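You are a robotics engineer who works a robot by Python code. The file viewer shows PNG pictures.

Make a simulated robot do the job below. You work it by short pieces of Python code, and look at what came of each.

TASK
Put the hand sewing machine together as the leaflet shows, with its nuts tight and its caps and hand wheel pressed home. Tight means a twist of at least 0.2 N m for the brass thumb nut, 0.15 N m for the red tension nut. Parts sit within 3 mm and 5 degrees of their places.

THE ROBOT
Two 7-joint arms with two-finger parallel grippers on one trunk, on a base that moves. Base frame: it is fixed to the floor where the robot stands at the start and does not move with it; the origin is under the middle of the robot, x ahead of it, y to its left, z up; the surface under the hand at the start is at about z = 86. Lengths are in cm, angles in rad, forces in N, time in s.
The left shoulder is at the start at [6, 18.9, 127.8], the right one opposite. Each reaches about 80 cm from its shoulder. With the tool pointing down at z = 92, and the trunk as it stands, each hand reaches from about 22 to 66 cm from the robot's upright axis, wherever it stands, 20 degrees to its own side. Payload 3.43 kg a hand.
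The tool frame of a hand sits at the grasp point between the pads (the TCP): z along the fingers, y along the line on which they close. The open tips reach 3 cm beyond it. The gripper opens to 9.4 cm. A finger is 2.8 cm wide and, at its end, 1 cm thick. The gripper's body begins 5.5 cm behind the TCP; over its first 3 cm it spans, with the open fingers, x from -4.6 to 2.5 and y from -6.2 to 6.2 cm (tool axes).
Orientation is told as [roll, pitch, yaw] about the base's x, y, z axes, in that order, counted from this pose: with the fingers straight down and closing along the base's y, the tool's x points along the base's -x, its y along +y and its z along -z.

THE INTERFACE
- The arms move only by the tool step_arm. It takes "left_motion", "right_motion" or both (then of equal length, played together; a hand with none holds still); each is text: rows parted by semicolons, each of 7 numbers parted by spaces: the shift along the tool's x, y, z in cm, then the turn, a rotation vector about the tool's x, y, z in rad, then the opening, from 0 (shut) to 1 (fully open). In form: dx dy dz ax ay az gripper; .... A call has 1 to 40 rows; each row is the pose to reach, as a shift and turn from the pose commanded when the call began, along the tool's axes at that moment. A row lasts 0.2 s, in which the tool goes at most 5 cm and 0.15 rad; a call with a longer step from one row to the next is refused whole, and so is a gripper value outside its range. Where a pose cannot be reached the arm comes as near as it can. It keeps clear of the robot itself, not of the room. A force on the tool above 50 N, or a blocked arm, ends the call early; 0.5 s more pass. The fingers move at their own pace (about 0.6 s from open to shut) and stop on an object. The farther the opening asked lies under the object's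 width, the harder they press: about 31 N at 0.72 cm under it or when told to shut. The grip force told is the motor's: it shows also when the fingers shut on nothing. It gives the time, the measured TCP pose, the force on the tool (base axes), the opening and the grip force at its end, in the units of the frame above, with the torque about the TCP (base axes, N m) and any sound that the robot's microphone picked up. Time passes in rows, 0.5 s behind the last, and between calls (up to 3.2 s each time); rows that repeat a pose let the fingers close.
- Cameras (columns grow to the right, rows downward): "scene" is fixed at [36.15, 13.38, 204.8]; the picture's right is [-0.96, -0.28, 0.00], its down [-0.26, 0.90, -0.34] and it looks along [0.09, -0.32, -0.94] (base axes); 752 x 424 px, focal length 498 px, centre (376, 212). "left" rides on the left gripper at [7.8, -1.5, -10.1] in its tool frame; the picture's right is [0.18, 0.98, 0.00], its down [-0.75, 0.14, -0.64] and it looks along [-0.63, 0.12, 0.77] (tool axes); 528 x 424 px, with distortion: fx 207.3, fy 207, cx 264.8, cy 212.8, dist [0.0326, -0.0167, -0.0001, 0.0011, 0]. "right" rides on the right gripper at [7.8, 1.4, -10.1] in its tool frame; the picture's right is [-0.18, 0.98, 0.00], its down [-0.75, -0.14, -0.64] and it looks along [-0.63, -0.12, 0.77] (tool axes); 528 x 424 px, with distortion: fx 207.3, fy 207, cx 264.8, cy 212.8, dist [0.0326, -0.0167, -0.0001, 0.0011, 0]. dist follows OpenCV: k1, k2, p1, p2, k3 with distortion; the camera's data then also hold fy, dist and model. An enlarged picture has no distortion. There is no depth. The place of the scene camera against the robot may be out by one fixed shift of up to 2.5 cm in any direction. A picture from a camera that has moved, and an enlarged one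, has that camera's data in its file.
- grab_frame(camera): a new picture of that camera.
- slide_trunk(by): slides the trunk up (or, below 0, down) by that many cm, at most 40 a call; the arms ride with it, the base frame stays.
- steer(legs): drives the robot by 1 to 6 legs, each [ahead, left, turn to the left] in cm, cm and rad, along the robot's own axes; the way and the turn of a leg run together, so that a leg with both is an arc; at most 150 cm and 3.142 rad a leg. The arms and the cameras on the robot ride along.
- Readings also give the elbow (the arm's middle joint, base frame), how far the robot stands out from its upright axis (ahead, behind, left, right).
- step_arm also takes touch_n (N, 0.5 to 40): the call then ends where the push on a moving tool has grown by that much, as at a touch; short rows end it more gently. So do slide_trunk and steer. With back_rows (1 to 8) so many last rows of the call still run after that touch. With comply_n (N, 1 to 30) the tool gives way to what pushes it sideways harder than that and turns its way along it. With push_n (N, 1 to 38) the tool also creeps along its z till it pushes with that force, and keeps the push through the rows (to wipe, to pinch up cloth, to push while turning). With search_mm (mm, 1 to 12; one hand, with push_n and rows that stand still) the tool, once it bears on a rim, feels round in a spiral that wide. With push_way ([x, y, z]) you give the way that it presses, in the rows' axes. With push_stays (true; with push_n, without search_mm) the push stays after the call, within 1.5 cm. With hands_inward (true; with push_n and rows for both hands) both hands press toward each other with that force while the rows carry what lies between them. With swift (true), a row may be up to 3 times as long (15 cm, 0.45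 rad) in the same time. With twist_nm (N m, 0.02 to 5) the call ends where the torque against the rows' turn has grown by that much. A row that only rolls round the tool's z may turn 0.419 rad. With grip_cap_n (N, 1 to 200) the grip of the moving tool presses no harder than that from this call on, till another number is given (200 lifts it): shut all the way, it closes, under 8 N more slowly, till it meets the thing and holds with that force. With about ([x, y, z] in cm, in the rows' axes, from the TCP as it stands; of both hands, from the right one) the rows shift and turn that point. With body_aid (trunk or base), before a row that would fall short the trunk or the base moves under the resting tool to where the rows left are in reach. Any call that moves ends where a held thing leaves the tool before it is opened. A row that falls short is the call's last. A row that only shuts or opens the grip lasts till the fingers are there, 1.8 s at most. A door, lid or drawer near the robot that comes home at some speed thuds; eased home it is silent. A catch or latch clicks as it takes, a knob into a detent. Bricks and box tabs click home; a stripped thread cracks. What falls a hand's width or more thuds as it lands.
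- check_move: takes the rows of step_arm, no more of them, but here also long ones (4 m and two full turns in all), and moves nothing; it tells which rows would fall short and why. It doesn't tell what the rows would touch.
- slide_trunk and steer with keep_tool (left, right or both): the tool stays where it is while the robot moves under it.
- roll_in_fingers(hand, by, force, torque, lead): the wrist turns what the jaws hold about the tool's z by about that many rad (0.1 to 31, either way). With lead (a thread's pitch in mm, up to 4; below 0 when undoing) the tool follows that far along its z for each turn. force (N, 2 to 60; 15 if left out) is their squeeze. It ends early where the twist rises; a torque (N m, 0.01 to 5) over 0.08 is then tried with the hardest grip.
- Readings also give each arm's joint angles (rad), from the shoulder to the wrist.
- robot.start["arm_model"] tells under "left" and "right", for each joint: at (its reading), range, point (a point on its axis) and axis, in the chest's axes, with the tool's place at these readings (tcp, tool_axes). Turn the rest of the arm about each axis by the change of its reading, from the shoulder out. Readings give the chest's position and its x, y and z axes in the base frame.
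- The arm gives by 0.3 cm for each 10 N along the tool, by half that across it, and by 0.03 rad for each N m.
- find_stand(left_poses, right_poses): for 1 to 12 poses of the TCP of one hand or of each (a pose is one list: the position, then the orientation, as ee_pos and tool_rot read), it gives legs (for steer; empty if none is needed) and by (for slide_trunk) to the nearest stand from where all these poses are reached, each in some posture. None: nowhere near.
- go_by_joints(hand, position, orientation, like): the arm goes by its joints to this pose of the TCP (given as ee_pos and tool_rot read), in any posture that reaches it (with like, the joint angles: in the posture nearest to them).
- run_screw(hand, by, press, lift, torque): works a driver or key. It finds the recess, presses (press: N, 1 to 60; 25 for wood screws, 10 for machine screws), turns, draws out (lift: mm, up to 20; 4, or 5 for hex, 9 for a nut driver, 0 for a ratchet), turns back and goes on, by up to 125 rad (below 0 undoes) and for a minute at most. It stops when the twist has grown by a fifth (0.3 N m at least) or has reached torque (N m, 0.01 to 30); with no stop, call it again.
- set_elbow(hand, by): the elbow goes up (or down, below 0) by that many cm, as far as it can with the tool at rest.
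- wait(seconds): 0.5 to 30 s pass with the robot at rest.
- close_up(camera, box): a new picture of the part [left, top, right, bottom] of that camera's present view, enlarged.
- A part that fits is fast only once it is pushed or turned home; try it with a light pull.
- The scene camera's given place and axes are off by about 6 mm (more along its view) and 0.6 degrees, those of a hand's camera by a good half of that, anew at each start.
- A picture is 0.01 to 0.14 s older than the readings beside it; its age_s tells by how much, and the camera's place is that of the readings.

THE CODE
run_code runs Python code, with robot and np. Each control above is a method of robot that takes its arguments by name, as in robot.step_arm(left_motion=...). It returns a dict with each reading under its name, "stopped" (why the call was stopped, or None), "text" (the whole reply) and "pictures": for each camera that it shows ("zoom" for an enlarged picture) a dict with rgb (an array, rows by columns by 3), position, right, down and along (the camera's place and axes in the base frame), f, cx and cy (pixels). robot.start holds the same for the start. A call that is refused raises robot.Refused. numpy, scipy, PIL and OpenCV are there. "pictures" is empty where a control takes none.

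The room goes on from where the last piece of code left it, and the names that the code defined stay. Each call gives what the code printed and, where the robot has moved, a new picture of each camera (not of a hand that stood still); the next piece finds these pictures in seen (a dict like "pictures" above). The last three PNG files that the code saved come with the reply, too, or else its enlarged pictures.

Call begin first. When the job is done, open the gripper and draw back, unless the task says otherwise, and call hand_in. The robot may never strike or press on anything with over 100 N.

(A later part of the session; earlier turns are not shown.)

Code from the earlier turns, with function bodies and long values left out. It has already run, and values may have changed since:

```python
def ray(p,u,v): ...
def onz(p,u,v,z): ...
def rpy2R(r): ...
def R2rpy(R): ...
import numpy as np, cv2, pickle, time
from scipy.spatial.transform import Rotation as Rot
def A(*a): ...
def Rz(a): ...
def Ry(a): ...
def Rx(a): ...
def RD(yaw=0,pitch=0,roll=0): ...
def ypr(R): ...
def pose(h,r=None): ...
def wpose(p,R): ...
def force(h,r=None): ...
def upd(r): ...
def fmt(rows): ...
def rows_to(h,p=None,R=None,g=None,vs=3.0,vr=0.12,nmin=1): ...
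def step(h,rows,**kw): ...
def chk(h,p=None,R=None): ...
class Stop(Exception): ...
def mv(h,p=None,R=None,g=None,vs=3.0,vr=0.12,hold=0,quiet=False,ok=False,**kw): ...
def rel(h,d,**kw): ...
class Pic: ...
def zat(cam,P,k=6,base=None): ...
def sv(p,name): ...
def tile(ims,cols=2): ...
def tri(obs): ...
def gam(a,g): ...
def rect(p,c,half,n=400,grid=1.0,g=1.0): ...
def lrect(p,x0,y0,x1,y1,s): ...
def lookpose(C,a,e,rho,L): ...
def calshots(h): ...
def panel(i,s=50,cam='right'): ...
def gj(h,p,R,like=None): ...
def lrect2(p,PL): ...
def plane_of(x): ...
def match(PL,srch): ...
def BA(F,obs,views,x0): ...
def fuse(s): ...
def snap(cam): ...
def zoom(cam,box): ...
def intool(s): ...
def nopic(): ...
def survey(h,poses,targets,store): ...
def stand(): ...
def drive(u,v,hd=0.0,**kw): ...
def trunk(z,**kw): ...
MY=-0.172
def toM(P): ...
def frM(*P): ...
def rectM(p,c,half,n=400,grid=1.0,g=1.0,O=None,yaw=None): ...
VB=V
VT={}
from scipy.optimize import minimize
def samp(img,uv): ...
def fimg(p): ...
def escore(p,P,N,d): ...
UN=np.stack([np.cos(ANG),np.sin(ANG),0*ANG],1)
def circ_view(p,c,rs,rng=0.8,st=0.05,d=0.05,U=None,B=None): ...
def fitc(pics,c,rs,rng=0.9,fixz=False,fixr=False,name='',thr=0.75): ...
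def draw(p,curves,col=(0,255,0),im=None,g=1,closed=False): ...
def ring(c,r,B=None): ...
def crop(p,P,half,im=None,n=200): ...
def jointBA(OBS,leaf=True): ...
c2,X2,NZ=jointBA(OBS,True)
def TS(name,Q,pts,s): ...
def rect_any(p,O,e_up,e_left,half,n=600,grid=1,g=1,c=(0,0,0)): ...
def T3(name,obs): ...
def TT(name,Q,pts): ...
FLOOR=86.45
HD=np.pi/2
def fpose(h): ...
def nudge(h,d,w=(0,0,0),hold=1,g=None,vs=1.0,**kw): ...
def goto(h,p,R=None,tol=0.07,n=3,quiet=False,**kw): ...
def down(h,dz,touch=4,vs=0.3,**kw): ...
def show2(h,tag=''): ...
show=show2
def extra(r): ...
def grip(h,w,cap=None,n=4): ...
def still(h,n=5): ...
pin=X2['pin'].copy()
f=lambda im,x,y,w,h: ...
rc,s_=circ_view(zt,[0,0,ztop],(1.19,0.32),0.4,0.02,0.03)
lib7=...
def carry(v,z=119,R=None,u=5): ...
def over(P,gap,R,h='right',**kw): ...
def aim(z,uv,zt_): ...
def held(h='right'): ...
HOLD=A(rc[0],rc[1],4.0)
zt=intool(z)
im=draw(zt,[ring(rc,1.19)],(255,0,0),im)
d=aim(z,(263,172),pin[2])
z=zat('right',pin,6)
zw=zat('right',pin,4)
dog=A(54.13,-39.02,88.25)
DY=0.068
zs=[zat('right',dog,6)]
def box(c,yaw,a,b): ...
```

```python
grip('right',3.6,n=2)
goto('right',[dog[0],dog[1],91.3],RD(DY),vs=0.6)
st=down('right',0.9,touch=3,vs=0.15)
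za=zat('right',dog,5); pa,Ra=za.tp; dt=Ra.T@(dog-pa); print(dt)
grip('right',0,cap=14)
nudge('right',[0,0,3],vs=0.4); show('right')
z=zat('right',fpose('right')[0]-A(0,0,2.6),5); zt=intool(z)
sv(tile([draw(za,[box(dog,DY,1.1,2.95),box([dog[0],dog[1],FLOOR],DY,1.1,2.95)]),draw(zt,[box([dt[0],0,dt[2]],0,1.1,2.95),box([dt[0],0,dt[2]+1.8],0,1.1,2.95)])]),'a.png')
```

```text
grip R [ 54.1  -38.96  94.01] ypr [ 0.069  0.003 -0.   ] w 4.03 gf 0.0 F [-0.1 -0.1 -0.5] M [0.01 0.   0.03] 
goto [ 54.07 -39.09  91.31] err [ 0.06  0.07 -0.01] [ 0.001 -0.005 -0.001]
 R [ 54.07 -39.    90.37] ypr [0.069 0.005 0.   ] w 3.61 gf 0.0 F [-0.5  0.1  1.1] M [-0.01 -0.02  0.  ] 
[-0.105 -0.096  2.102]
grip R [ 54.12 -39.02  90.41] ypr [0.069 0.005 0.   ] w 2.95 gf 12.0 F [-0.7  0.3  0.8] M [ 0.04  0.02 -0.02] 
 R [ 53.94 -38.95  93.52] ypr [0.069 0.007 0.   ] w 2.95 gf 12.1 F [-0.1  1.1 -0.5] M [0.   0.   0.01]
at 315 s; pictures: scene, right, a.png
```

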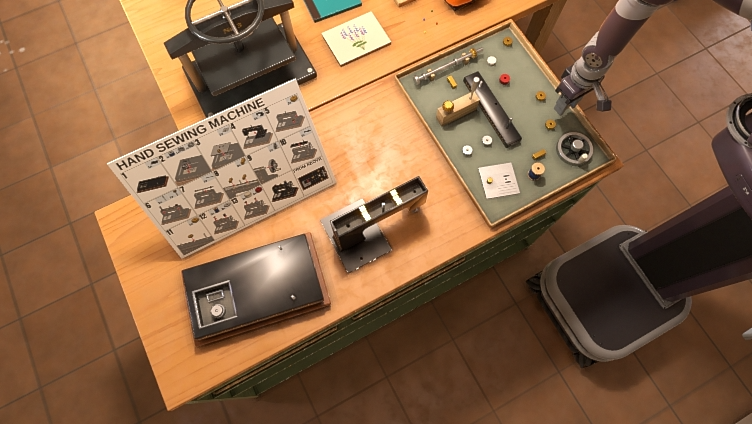

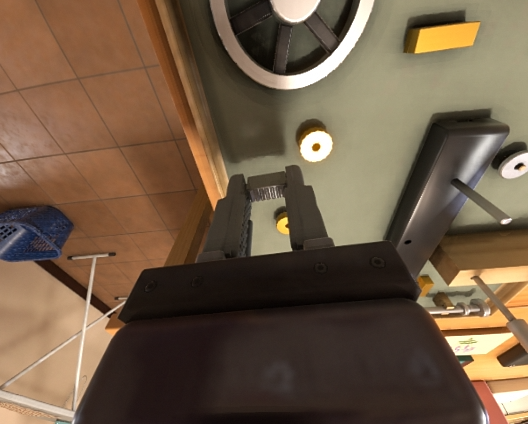

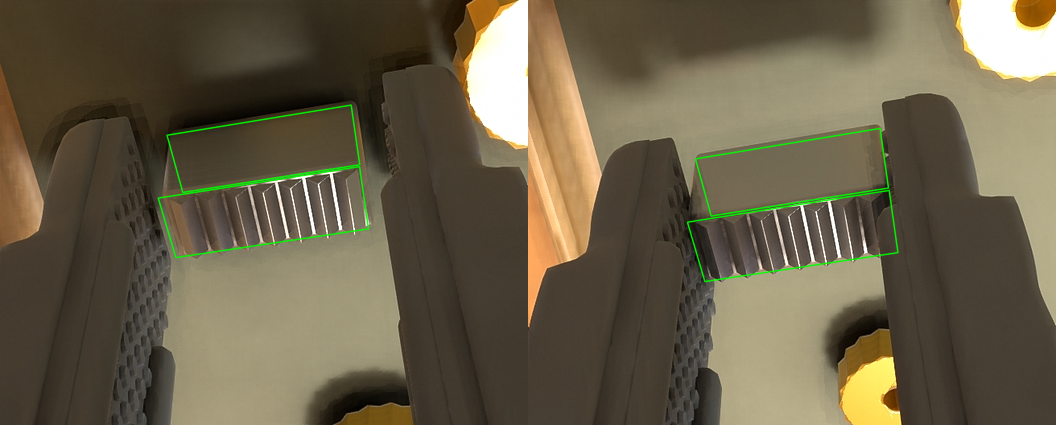

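```python
HOLD=A(-0.07,0,3.9)
slot=np.mean([X2[k] for k in('sNR','sNL','sFL','sFR')],0); print(slot)
carry(20)
over(slot,10,RD(MY),quiet=True); over(slot,3.6,RD(MY))
z=zat('right',slot+A(0,0,1.8),5); zt=intool(z)
im=draw(z,[box(slot,MY,1.88,3.65)]); im=draw(zt,[box([HOLD[0],0,3.9],0,1.1,2.95),box([HOLD[0],0,2.1],0,1.1,2.95)],(255,0,0),im); sv(im,'a.png')
```

```text
[50.653 59.717 89.188]
stand [  4.8  20.  130.2] 1.579 
goto [50.54 59.74 96.74] err [ 0.04 -0.01 -0.05] [-0.    -0.    -0.002]
at 329 s; pictures: scene, right, left, a.png
```

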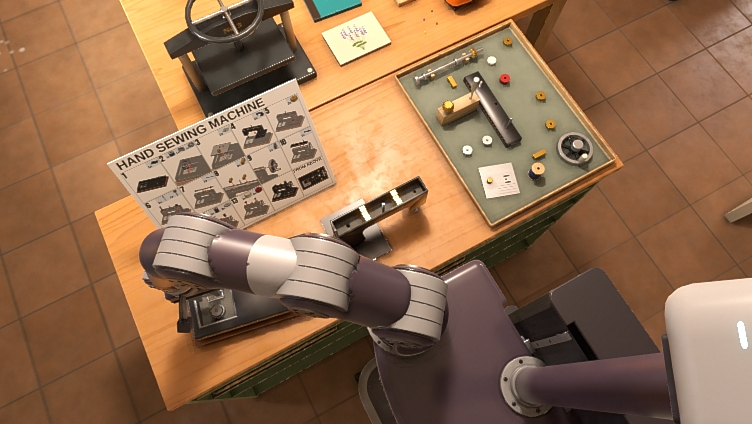

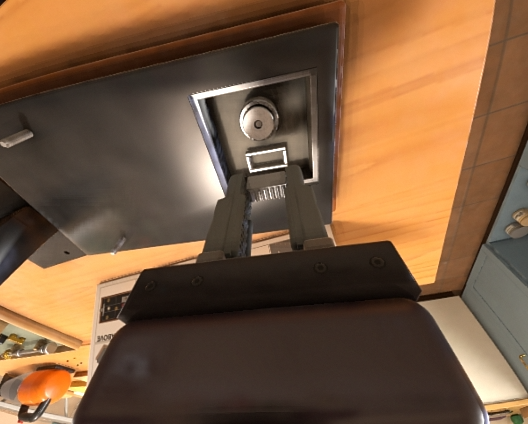

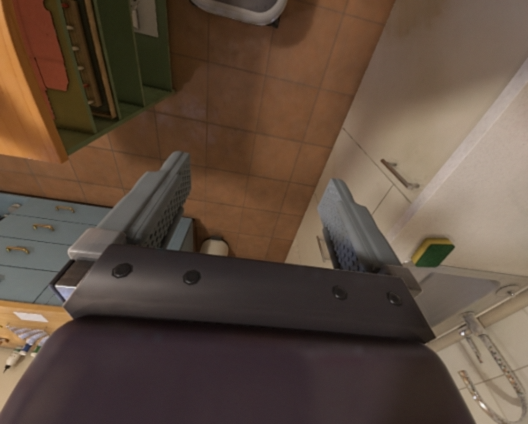

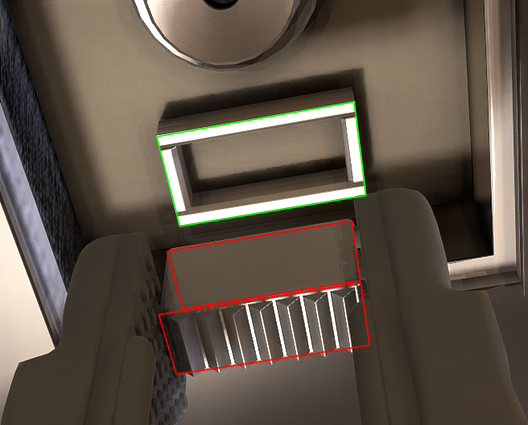

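```python
over(slot,0.3,RD(MY),vs=0.6,tol=0.06)
st=down('right',1.4,touch=4,vs=0.08); P=held()
z=zat('right',slot,5); sv(z,'a.png')
```

```text
goto [50.57 59.72 93.36] err [0.01 0.01 0.02] [ 0.    -0.    -0.002]
   > stopped in row 17 (right hand): touch
 R [50.75 59.68 92.41] ypr [-0.17  0.    0.  ] w 2.95 gf 12.0 F [ 1.1 -0.3  0.2] M [0.01 0.   0.  ] STOPPED
held point [50.69 59.69 88.5 ]
at 335 s; pictures: scene, right, a.png
```

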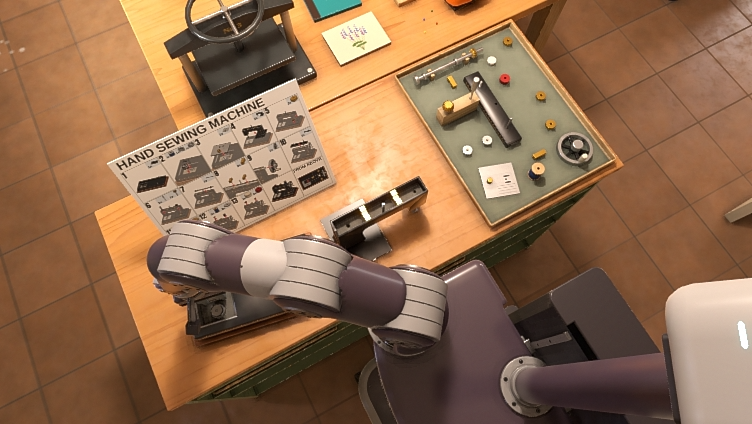

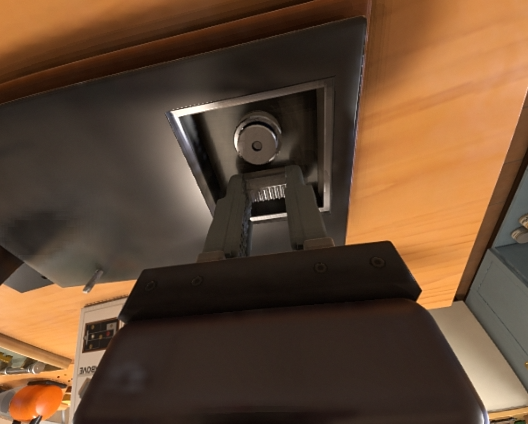

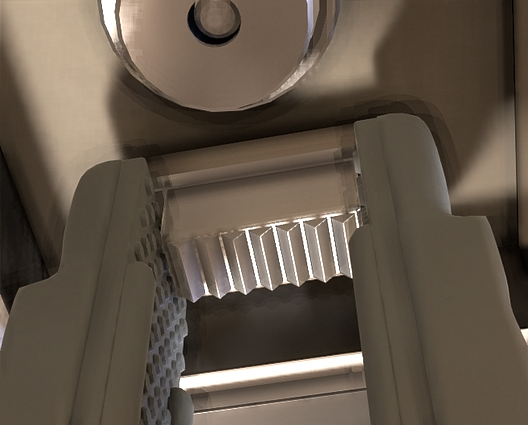

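```python
st=down('right',0.5,touch=6,vs=0.05); P=held()
grip('right',3.7,n=3)
nudge('right',[0,0,9],vs=1.5); zw=zat('right',slot-A(1.5,0,0),4)
sv(zw,'b.png')
sv(tile(VT['plate'][:4],2),'a.png')
```

```text
> stopped in row 6 (right hand): touch
 R [50.76 59.64 92.42] ypr [-0.17  0.    0.  ] w 2.95 gf 11.4 F [-0.4  0.6 -0.8] M [ 0.02 -0.01  0.01] STOPPED
held point [50.7  59.66 88.51]
grip R [50.73 59.68 92.41] ypr [-0.177  0.    -0.004] w 3.73 gf 0.1 F [ 0.6 -0.2 -0.4] M [ 0.03 -0.01 -0.01]
at 340 s; pictures: scene, right, b.png, a.png
```

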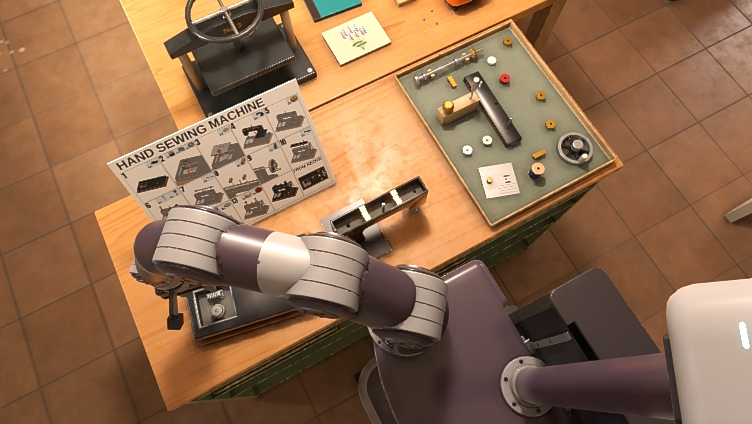

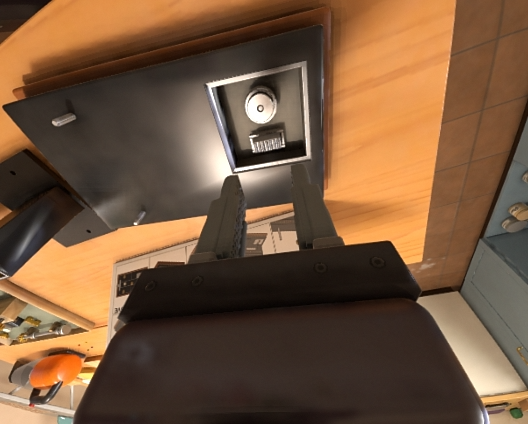

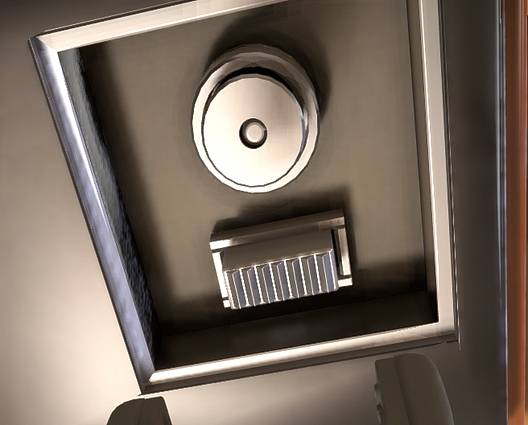

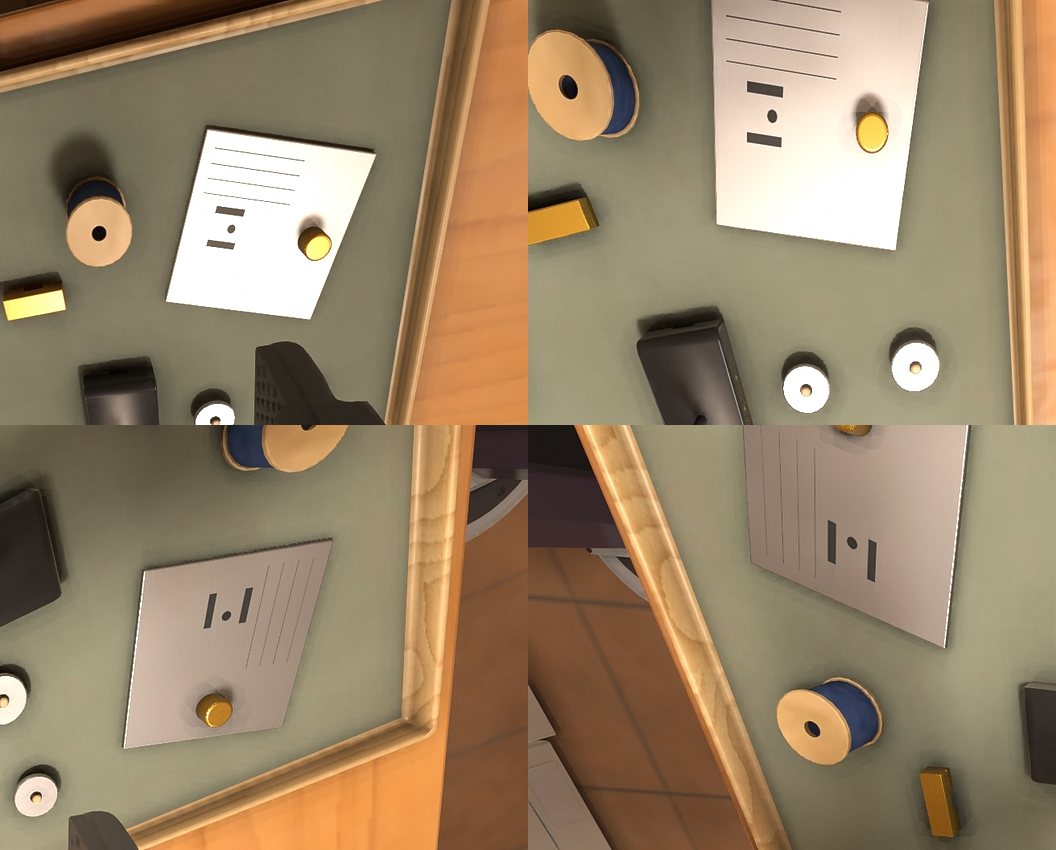

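```python
Q=VT['plate']
qNR=TT('NR',Q,[(208,128),None,(332,115),(223,138)]); qNL=TT('NL',Q,[(376,153),None,(282,302)])
qFL=TT('FL',Q,[(310,319),(367,250),(124,323)]); qFR=TT('FR',Q,[(166,301),(189,224),(143,146),(417,222)])
kn=TT('knob',Q,[(317,246),(344,133),(211,289)]); dot=TT('dot',Q,[(231,229),(244,116),(226,191),(324,118)])
pc=(qNR+qNL+qFL+qFR)/4; e=(qNR+qFR-qNL-qFL)/2; e2=(qFR+qFL-qNR-qNL)/2
PY=(np.arctan2(e[1],e[0])+np.arctan2(e2[1],e2[0])-np.pi/2)/2; print(pc,np.linalg.norm(e),np.linalg.norm(e2),PY,np.arctan2(e[1],e[0]))
print('knob in plate',Rz(PY).T@(kn-pc),'dot',Rz(PY).T@(dot-pc))
sv(tile([rectM(w,[0,-3.5,91.08],1.5,450,0.2) for w in VB['well'][1:3]]+[rectM(w,[3.5,0,91.08],1.5,450,0.2) for w in (VB['well'][0],VB['well'][3])],2),'a.png')
```

```text
NR [ 40.02 -17.53  86.71] [0.01 0.02 0.02]
NL [42.64 -9.33 86.73] [0.04 0.04]
FL [ 50.86 -11.89  86.69] [0.06 0.1  0.07]
FR [ 48.26 -20.1   86.63] [0.05 0.09 0.04 0.03]
knob [ 46.36 -12.14  87.52] [0.04 0.05 0.02]
dot [ 44.91 -16.41  86.78] [0.06 0.11 0.03 0.04]
[ 45.445 -14.714  86.69 ] 8.608311348030734 8.623776708045918 -1.8759540240326662 -1.8788649926826357
knob in plate [-2.731  0.097  0.826] dot [1.778 0.003 0.091]
at 340 s; pictures: a.png
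```

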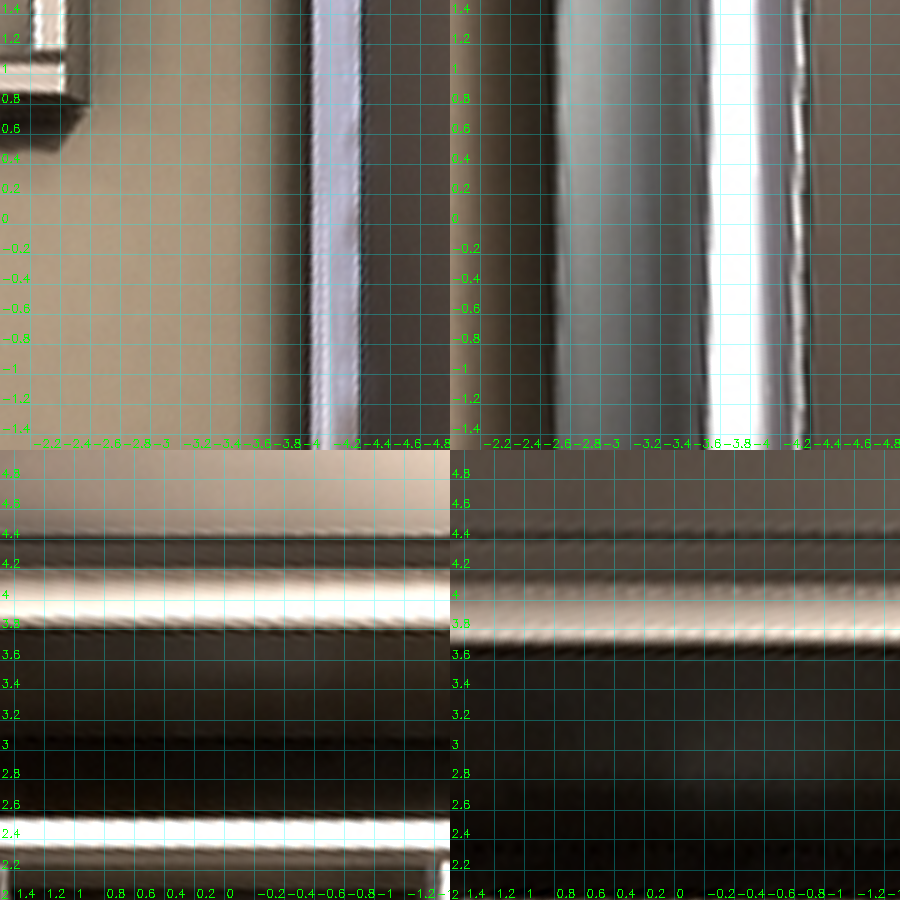

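```python
carry(-42)
RP=RD(PY+np.pi/2)
goto('right',[kn[0]+5,kn[1]-1.5,100],RP,g=2.8/9.4,quiet=True); zs=[zat('right',kn,6)]; zp=[zat('right',pc,2.5)]
goto('right',[kn[0],kn[1],94],RP); zs.append(zat('right',kn,6)); zp.append(zat('right',pc,2.5))
x,ps,off=fitc(zs+VT['plate'][:3],kn+A(0,0,0.2),(0.55,),rng=0.5,name='knob'); kn=x[:3]
sv(tile([draw(z,[ring(kn,x[3]),ring([kn[0],kn[1],86.75],0.65)]) for z in zs]+[draw(z,[box([pc[0],pc[1],86.75],PY,8.6,8.6)]) for z in zp]),'a.png')
```

```text
stand [  4.8 -41.7 130.2] 1.578 
goto [ 46.4  -12.17  94.  ] err [-0.05  0.03 -0.  ] [-0.003  0.     0.002]
knob [ 46.33 -12.21  88.02   0.64] views [1, 2, 3] score 0.63 spread [0.01 0.06]
at 353 s; pictures: scene, right, left, a.png
```

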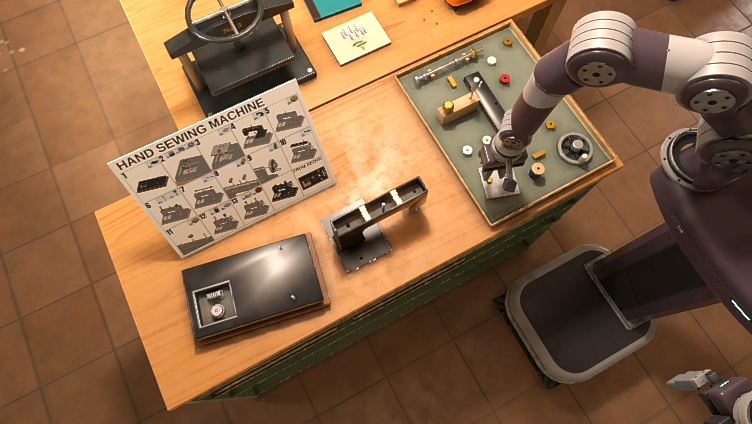

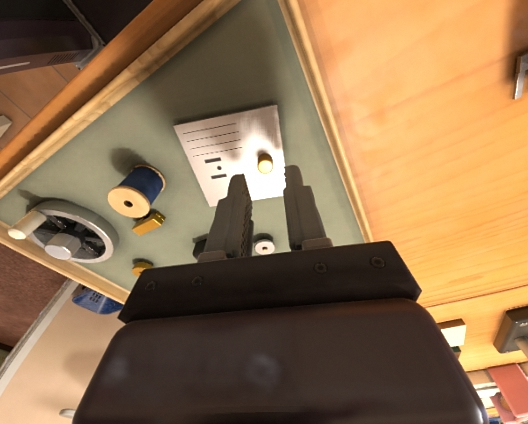

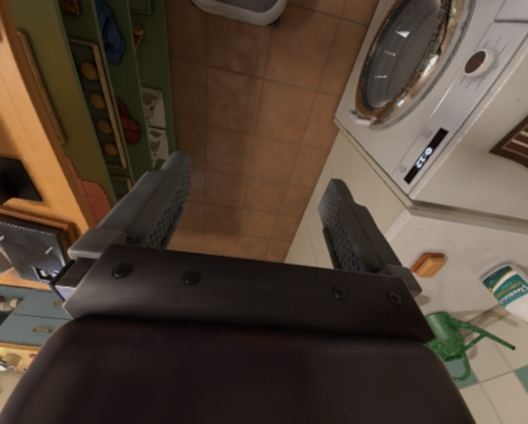

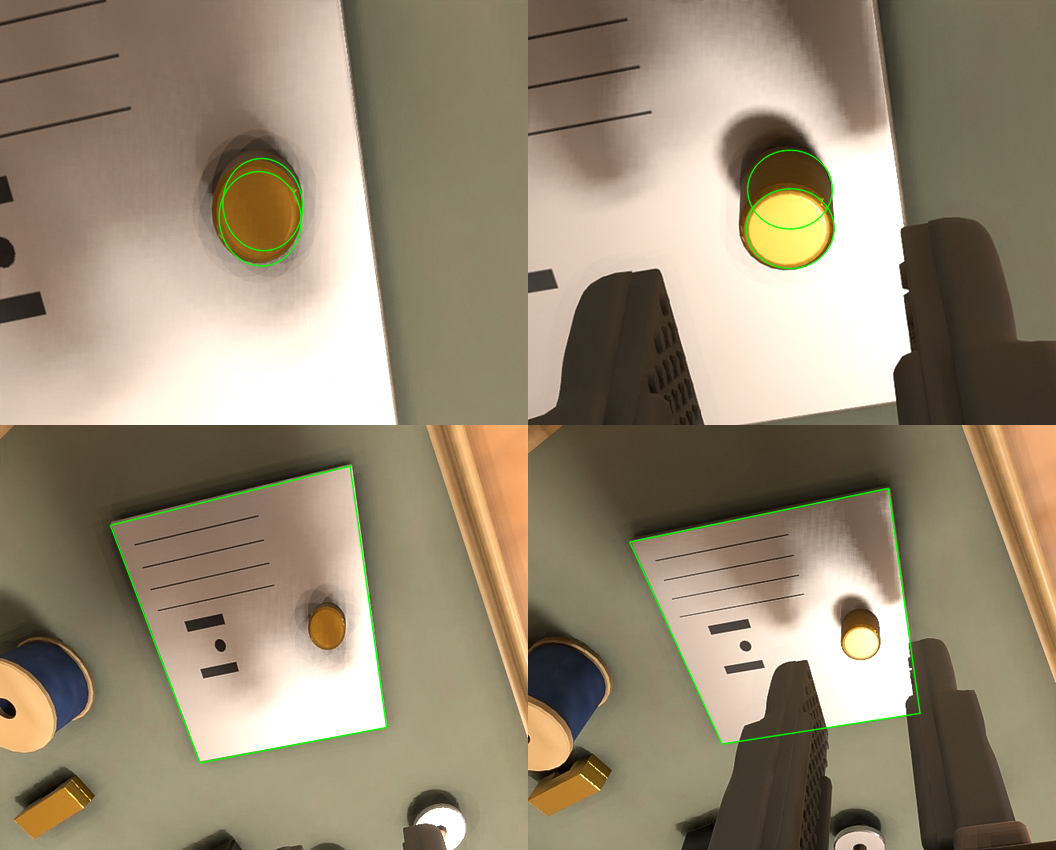

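```python
lib8=r'''
def segpts(segs,step=0.15):
    P=[];T=[]
    for a,b in segs:
        a,b=A(a),A(b); L=np.linalg.norm(b-a); n=max(2,int(L/step)); t=(np.arange(n)+0.5)/n
        P.append(a+t[:,None]*(b-a)); T.append(np.tile((b-a)/L,(n,1)))
    return np.concatenate(P),np.concatenate(T)
def ringpts(c,r,B=None,sel=None):
    B=np.eye(3) if B is None else B; U=UN@B.T; T=np.stack([-UN[:,1],UN[:,0],UN[:,2]],1)@B.T
    if sel is not None: U,T=U[sel],T[sel]
    return A(c)+U*r,T
def cat(*ms): return np.concatenate([m[0] for m in ms]),np.concatenate([m[1] for m in ms])
def poly(P): return [(P[i],P[i+1]) for i in range(len(P)-1)]
def mscore(p,P,T,d):
    uv=p.proj(P); t=p.proj(P+0.01*T)-uv; t/=np.linalg.norm(t,axis=1,keepdims=True)+1e-9; n=np.stack([-t[:,1],t[:,0]],1)
    im=fimg(p); H,W=im.shape[:2]; ok=(uv[:,0]>3)&(uv[:,0]<W-4)&(uv[:,1]>3)&(uv[:,1]<H-4)
    e=0
    for k in(1,0.5): e=e+np.linalg.norm(samp(im,uv+n*d*k)-samp(im,uv-n*d*k),axis=-1)/2
    return (ok*e/(e+0.15)).mean()
def fitm(pics,model,O,R,free=(0,1,5),ds=(8,4,2),st=0.1,name=''):
    """rigid edge model; free: indices of x,y,z,rx,ry,rz (outer axes)"""
    P,T=model; free=list(free); O=A(O)
    def ps(x):
        v=np.zeros(6); v[free]=x; return O+v[:3],Rot.from_rotvec(v[3:]*0.2).as_matrix()@R
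    def cost(x,d):
        o,r=ps(x); return -np.mean([mscore(p,o+P@r.T,T@r.T,d) for p in pics])
    x=np.zeros(len(free))
    for d in ds:
        for rep in range(2): x=minimize(cost,x,args=(d,),method='Nelder-Mead',options=dict(initial_simplex=np.r_[[x],x+np.eye(len(x))*st*d/ds[0]*(1-2*rep)],xatol=1e-3,fatol=1e-5)).x
    o,r=ps(x); print(name,'O',o.round(2),'turn',Rot.from_matrix(r@R.T).as_rotvec().round(4),'score %.2f'%-cost(x,ds[-1])); return o,r
def drawm(p,model,O,R,col=(0,255,0),im=None,g=1):
    im=(gam(p.rgb,g) if g!=1 else p.rgb.copy()) if im is None else im
    for u,v in p.proj(A(O)+model[0]@R.T):
        if -5<u<2000 and -5<v<2000: cv2.circle(im,(int(u*16),int(v*16)),12,col,-1,cv2.LINE_AA,4)
    return im
def box(c,yaw,a,b):
    return A([A(c)+Rz(yaw)@A(i*a/2,j*b/2,0) for i,j in((1,1),(1,-1),(-1,-1),(-1,1),(1,1))])
'''
exec(lib8); open('lib.py','a').write(lib8)
goto('right',[46.30,-12.25,91.2],RP,vs=0.6)
st=down('right',1.3,touch=3,vs=0.15)
za=zat('right',pc,2.2); MPL=segpts(poly(box([0,0,0],0,8.6,8.6)))
o,r_=fitm([za],MPL,[pc[0],pc[1],86.75],Rz(PY)); pa,Ra=za.tp; ot,rt=Ra.T@(o-pa),Ra.T@r_; print(ot)
grip('right',0,cap=200)
nudge('right',[0,0,4],vs=0.4); show('right')
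p_,R_=fpose('right'); z=zat('right',p_+R_@ot,2.2); zt=intool(z)
ot2,rt2=fitm([zt],MPL,ot,rt,free=range(6))
sv(tile([drawm(za,MPL,o,r_),drawm(zt,MPL,ot2,rt2)]),'a.png')
```

```text
goto [ 46.3  -12.13  91.3 ] err [ 0.   -0.12 -0.1 ] [ 0.004  0.002 -0.002]
 R [ 46.42 -12.2   89.94] ypr [-0.303 -0.002 -0.004] w 2.81 gf 0.1 F [ 0.4  0.6 -0.4] M [-0.    0.01 -0.01] 
 O [ 45.41 -14.69  86.75] turn [ 0.     0.    -0.004] score 0.46
[ 0.181 -2.651  3.181]
grip R [ 46.29 -12.22  90.05] ypr [-0.303 -0.002 -0.004] w 1.32 gf 30.6 F [-0.8 -0.6  1.4] M [-0.02  0.05 -0.02] 
 R [ 46.39 -12.28  94.05] ypr [-0.303 -0.002 -0.003] w 1.32 gf 30.7 F [-0.6 -0.6 -2.1] M [ 0.06 -0.03  0.  ] 
 O [ 0.24 -2.59  3.27] turn [ 0.007 -0.016 -0.003] score 0.42
at 362 s; pictures: scene, right, a.png
```

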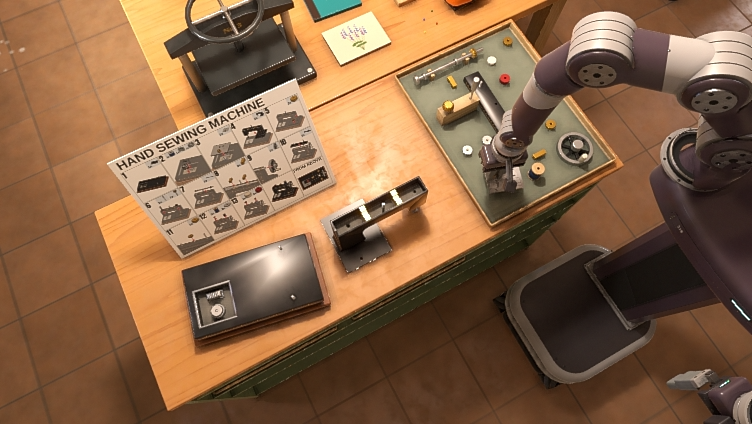

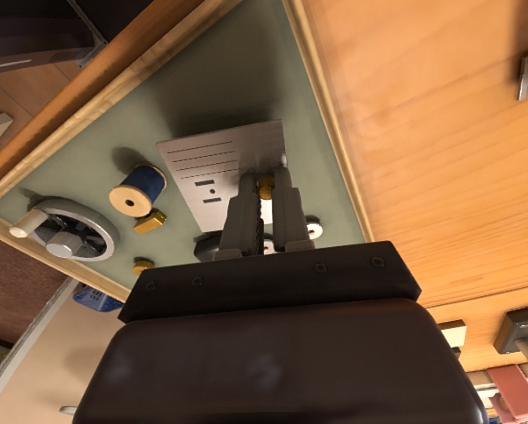

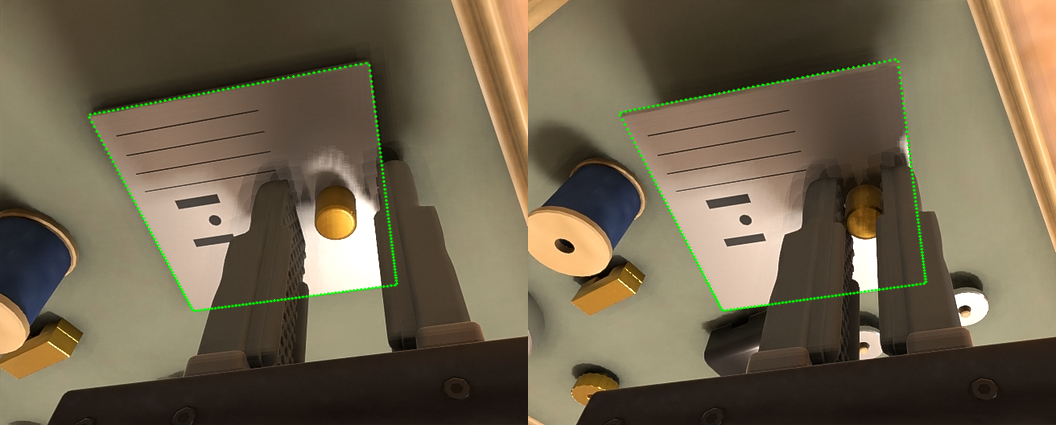

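```python
HOLD=A(0.19,-2.57,3.22); HR=rt.copy()
WELL=A(48.52,60.10,91.03)
RPL=Rz(MY)@HR.T; print(ypr(RPL))
carry(20,R=RD(0.5))
over(WELL,12,RPL,quiet=True); over(WELL,4.5,RPL)
z=zat('right',WELL+A(0,0,2),1.7); zt=intool(z)
im=draw(z,[box(WELL,MY,8.76,8.76)]); im=drawm(zt,MPL,HOLD,HR,(255,0,0),im); sv(cv2.resize(im,None,fx=1.5,fy=1.5),'a.png')
```

```text
[ 1.405 -0.002 -0.004]
stand [  5.1  19.4 130.1] 1.577 
goto [46.03 60.72 98.77] err [-0.03 -0.01 -0.03] [-0.001  0.003 -0.002]
at 376 s; pictures: scene, right, left, a.png
```

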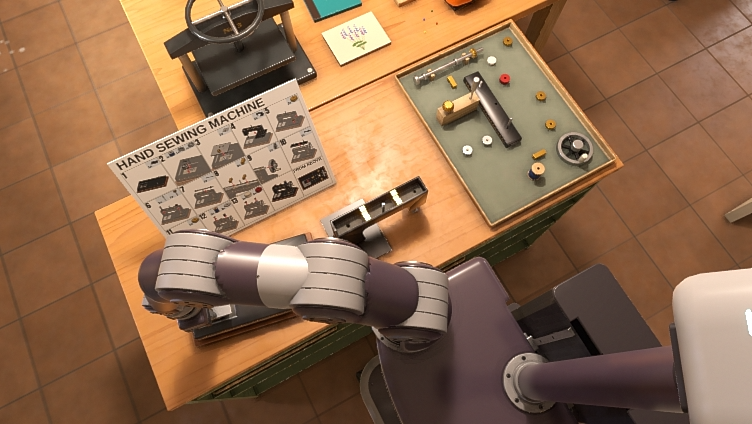

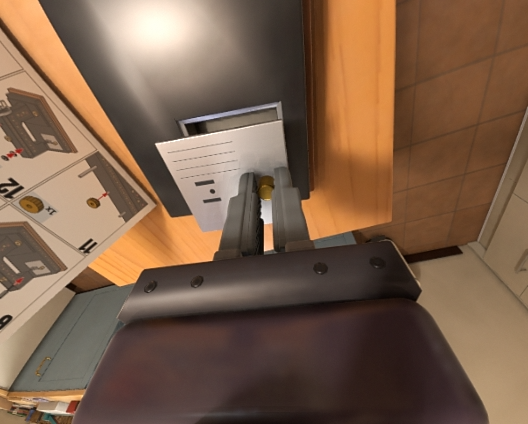

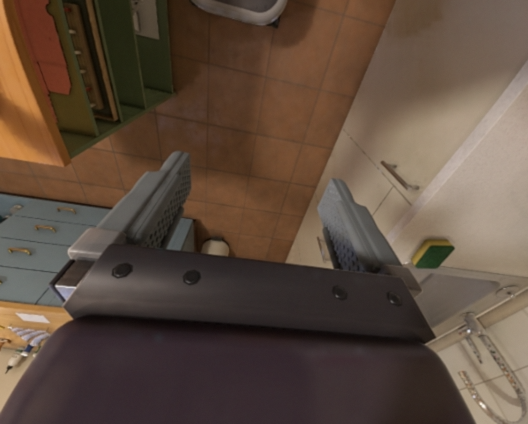

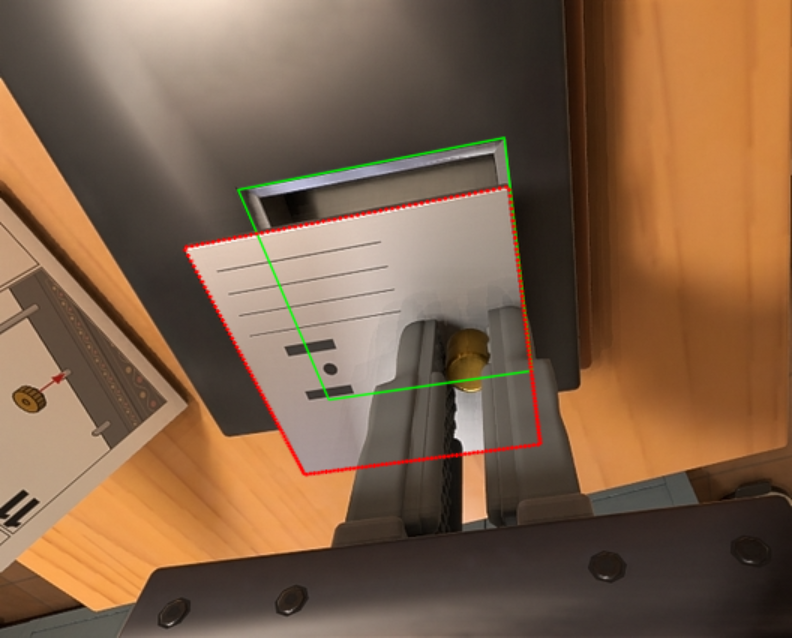

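```python
over(WELL,0.7,RPL,vs=0.6,tol=0.05)
st=down('right',1.1,touch=4,vs=0.06); P=held()
z=zat('right',WELL,2.2); sv(draw(z,[box(WELL,MY,8.76,8.76)]),'a.png'); sv(tile([zat('right',WELL+Rz(MY)@A(a,b,0),6) for a,b in((4.3,-4.3),(-4.3,-4.3),(4.3,4.3))],3),'b.png')
```

```text
goto [45.91 60.7  94.92] err [0.09 0.01 0.02] [-0.     0.003  0.005]
   > stopped in row 11 (right hand): touch
 R [45.9  60.64 94.71] ypr [ 1.4   -0.001 -0.007] w 1.32 gf 31.0 F [-0.4  0.3 -2.4] M [-0.01  0.11 -0.03] STOPPED
held point [48.39 60.07 91.42]
at 383 s; pictures: scene, right, a.png, b.png
```

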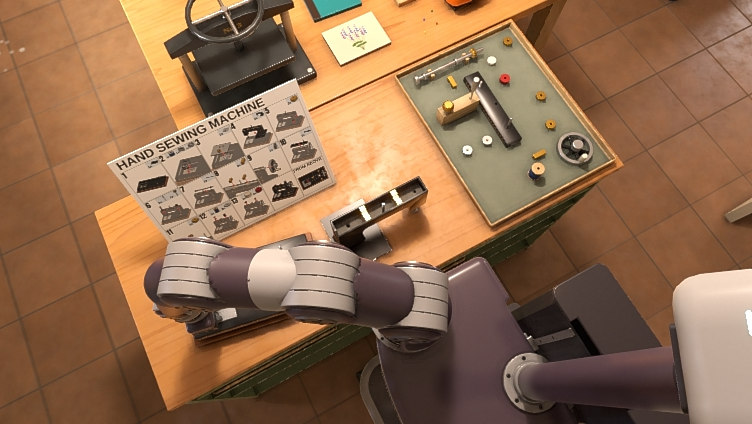

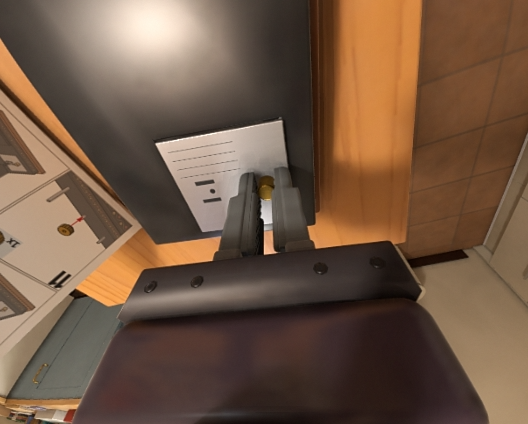

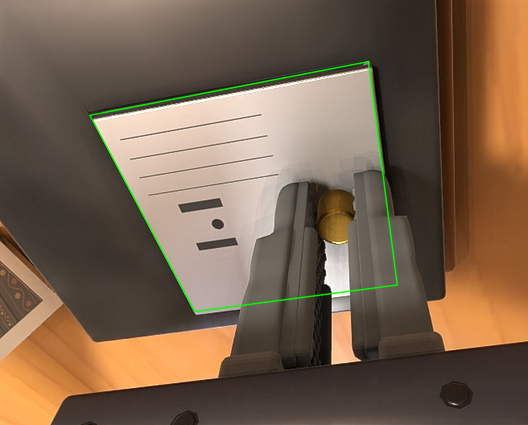

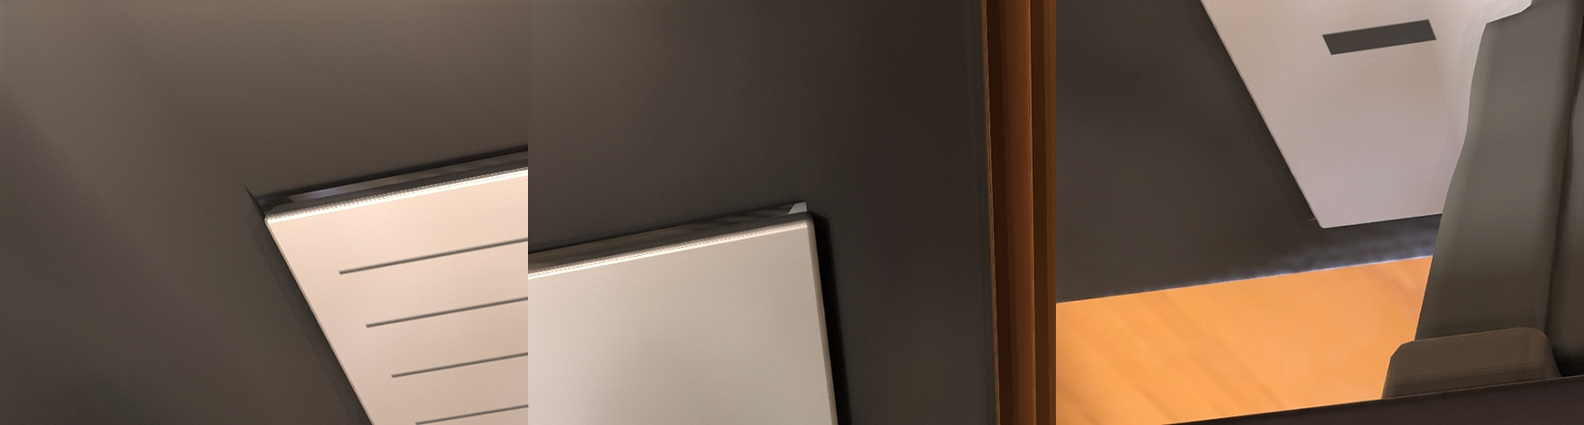

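```python
nudge('right',A(0,0,0.15)); nudge('right',Rz(MY)@A(0.13,-0.05,0)); held()
st=down('right',0.9,touch=5,vs=0.05); P=held()
sv(tile([zat('right',WELL+Rz(MY)@A(a,b,0),6) for a,b in((4.3,-4.3),(-4.3,-4.3),(4.3,4.3))],3),'b.png')
```

```text
held point [48.58 60.04 91.55]
   > stopped in row 12 (right hand): touch
 R [46.07 60.5  94.43] ypr [ 1.401 -0.003 -0.016] w 1.35 gf 31.5 F [ 0.4  0.1 -2.1] M [ 0.03 -0.04  0.02] STOPPED
held point [48.6  59.88 91.18]
at 387 s; pictures: scene, b.png
```

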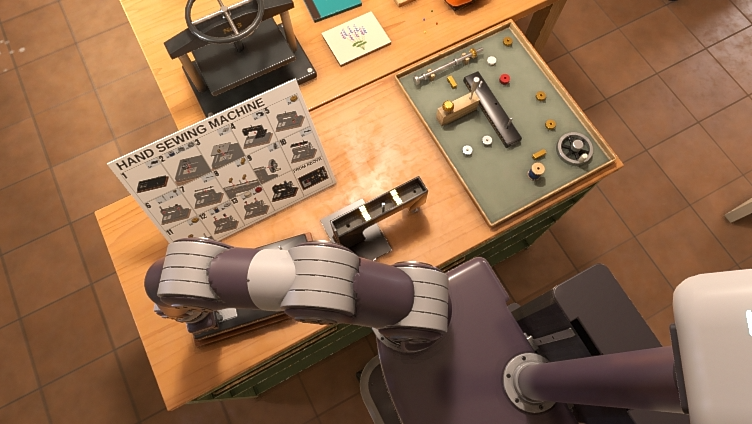

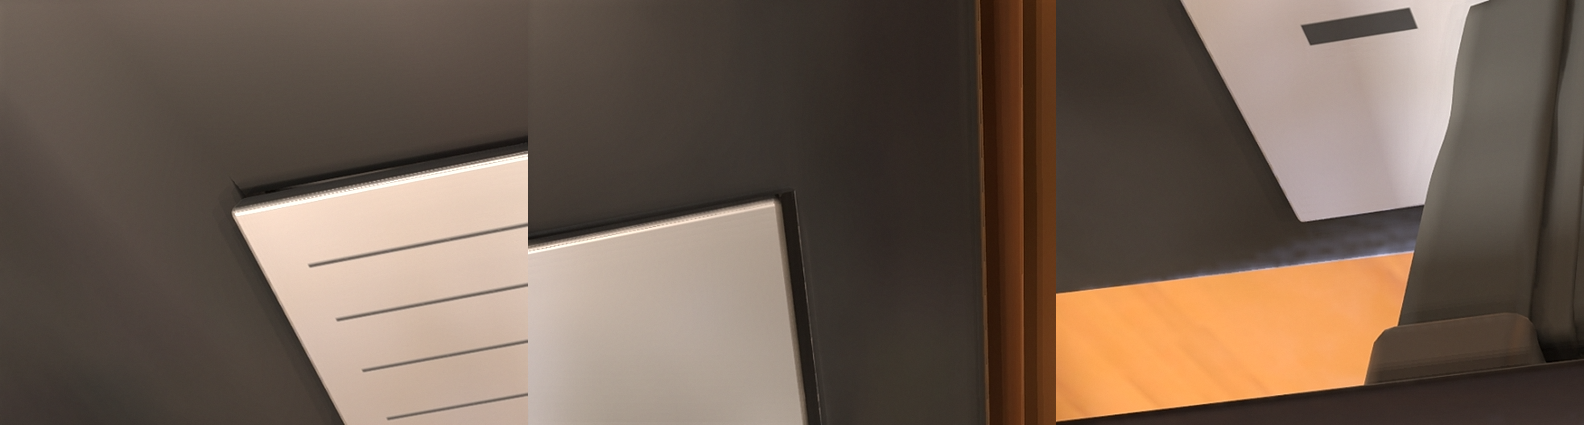

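```python
nudge('right',Rz(MY)@A(-0.11,0.0,0.0),hold=2); held(); show('right')
sv(tile([zat('right',WELL+Rz(MY)@A(a,b,0),6) for a,b in((4.3,-4.3),(-4.3,-4.3),(4.3,4.3))],3),'b.png')
```

```text
held point [48.46 59.93 91.13]
 R [45.98 60.52 94.37] ypr [ 1.402 -0.003 -0.006] w 1.35 gf 30.8 F [-0.6  0.6 -2.9] M [ 0.04  0.07 -0.02]
at 387 s; pictures: scene, b.png
```

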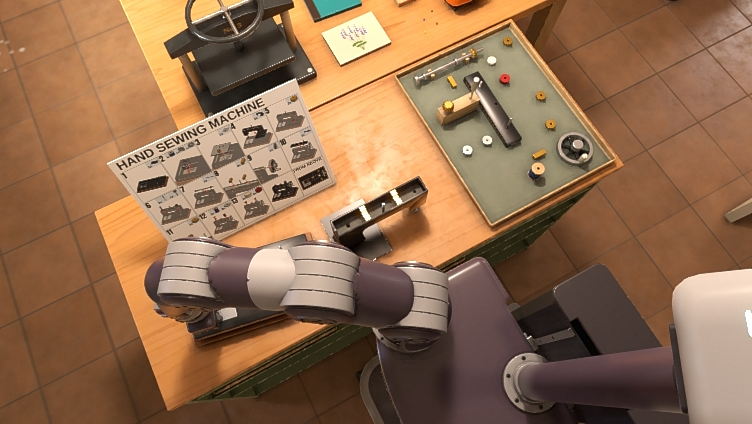

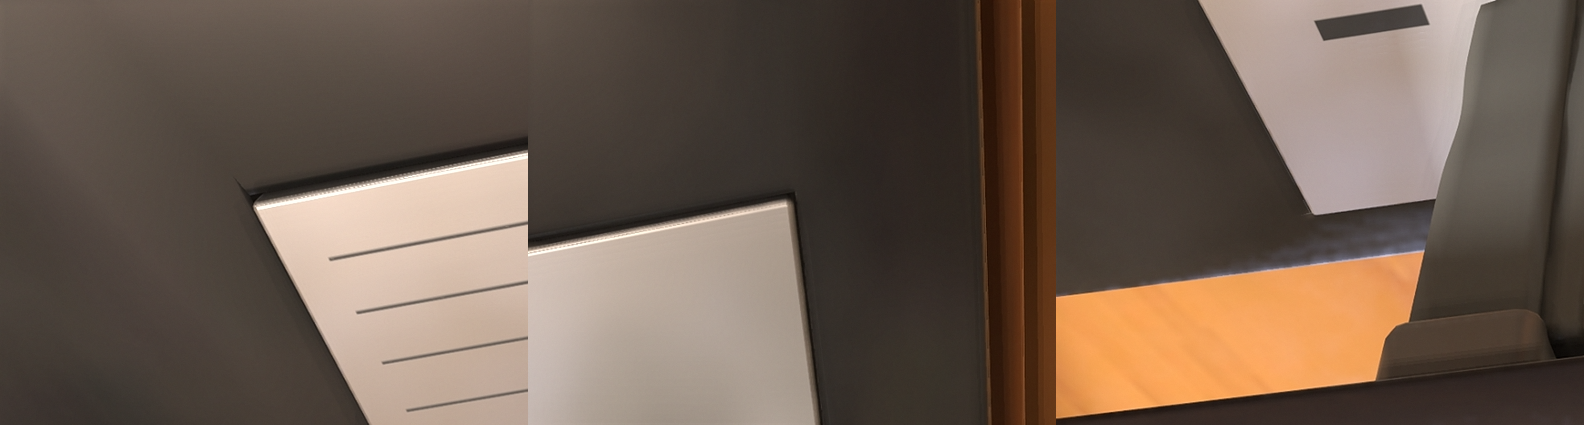

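```python
st=down('right',0.6,touch=7,vs=0.05); P=held()
grip('right',2.6,n=3)
nudge('right',[0,0,4],vs=1.0)
grip('right',9.4,n=3)
zs=[zat('right',WELL,2.2)]; cs_=[zat('right',WELL+Rz(MY)@A(a,b,0),6) for a,b in((4.3,-4.3),(-4.3,-4.3))]
goto('right',[48,59,100],RD(MY),quiet=True); zs.append(zat('right',WELL,2.2)); cs_+=[zat('right',WELL+Rz(MY)@A(a,b,0),6) for a,b in((-4.3,-4.3),(-4.3,4.3))]
goto('right',[48,59,101],RD(MY-1.4),quiet=True); zs.append(zat('right',WELL,2.2))
o,r_=fitm(zs,MPL,WELL,Rz(MY),free=range(6),ds=(3,1.5))
sv(tile(cs_+zs[1:],3),'a.png')
```

```text
> stopped in row 11 (right hand): touch
 R [45.99 60.54 94.3 ] ypr [ 1.401 -0.003 -0.005] w 1.3 gf 31.3 F [-0.1 -0.4 -1.8] M [-0.02  0.08  0.  ] STOPPED
held point [48.47 59.99 91.05]
grip R [46.   60.56 94.32] ypr [ 1.401 -0.003 -0.005] w 2.62 gf 0.1 F [-0.1 -0.2  0.1] M [ 0.   -0.01 -0.01] 
grip R [46.   60.58 98.26] ypr [ 1.401 -0.001 -0.003] w 9.43 gf 0.0 F [-1.  -1.   0.2] M [0.   0.   0.01] 
 O [48.55 60.1  90.96] turn [ 0.002  0.002 -0.002] score 0.69
at 404 s; pictures: scene, right, a.png
```

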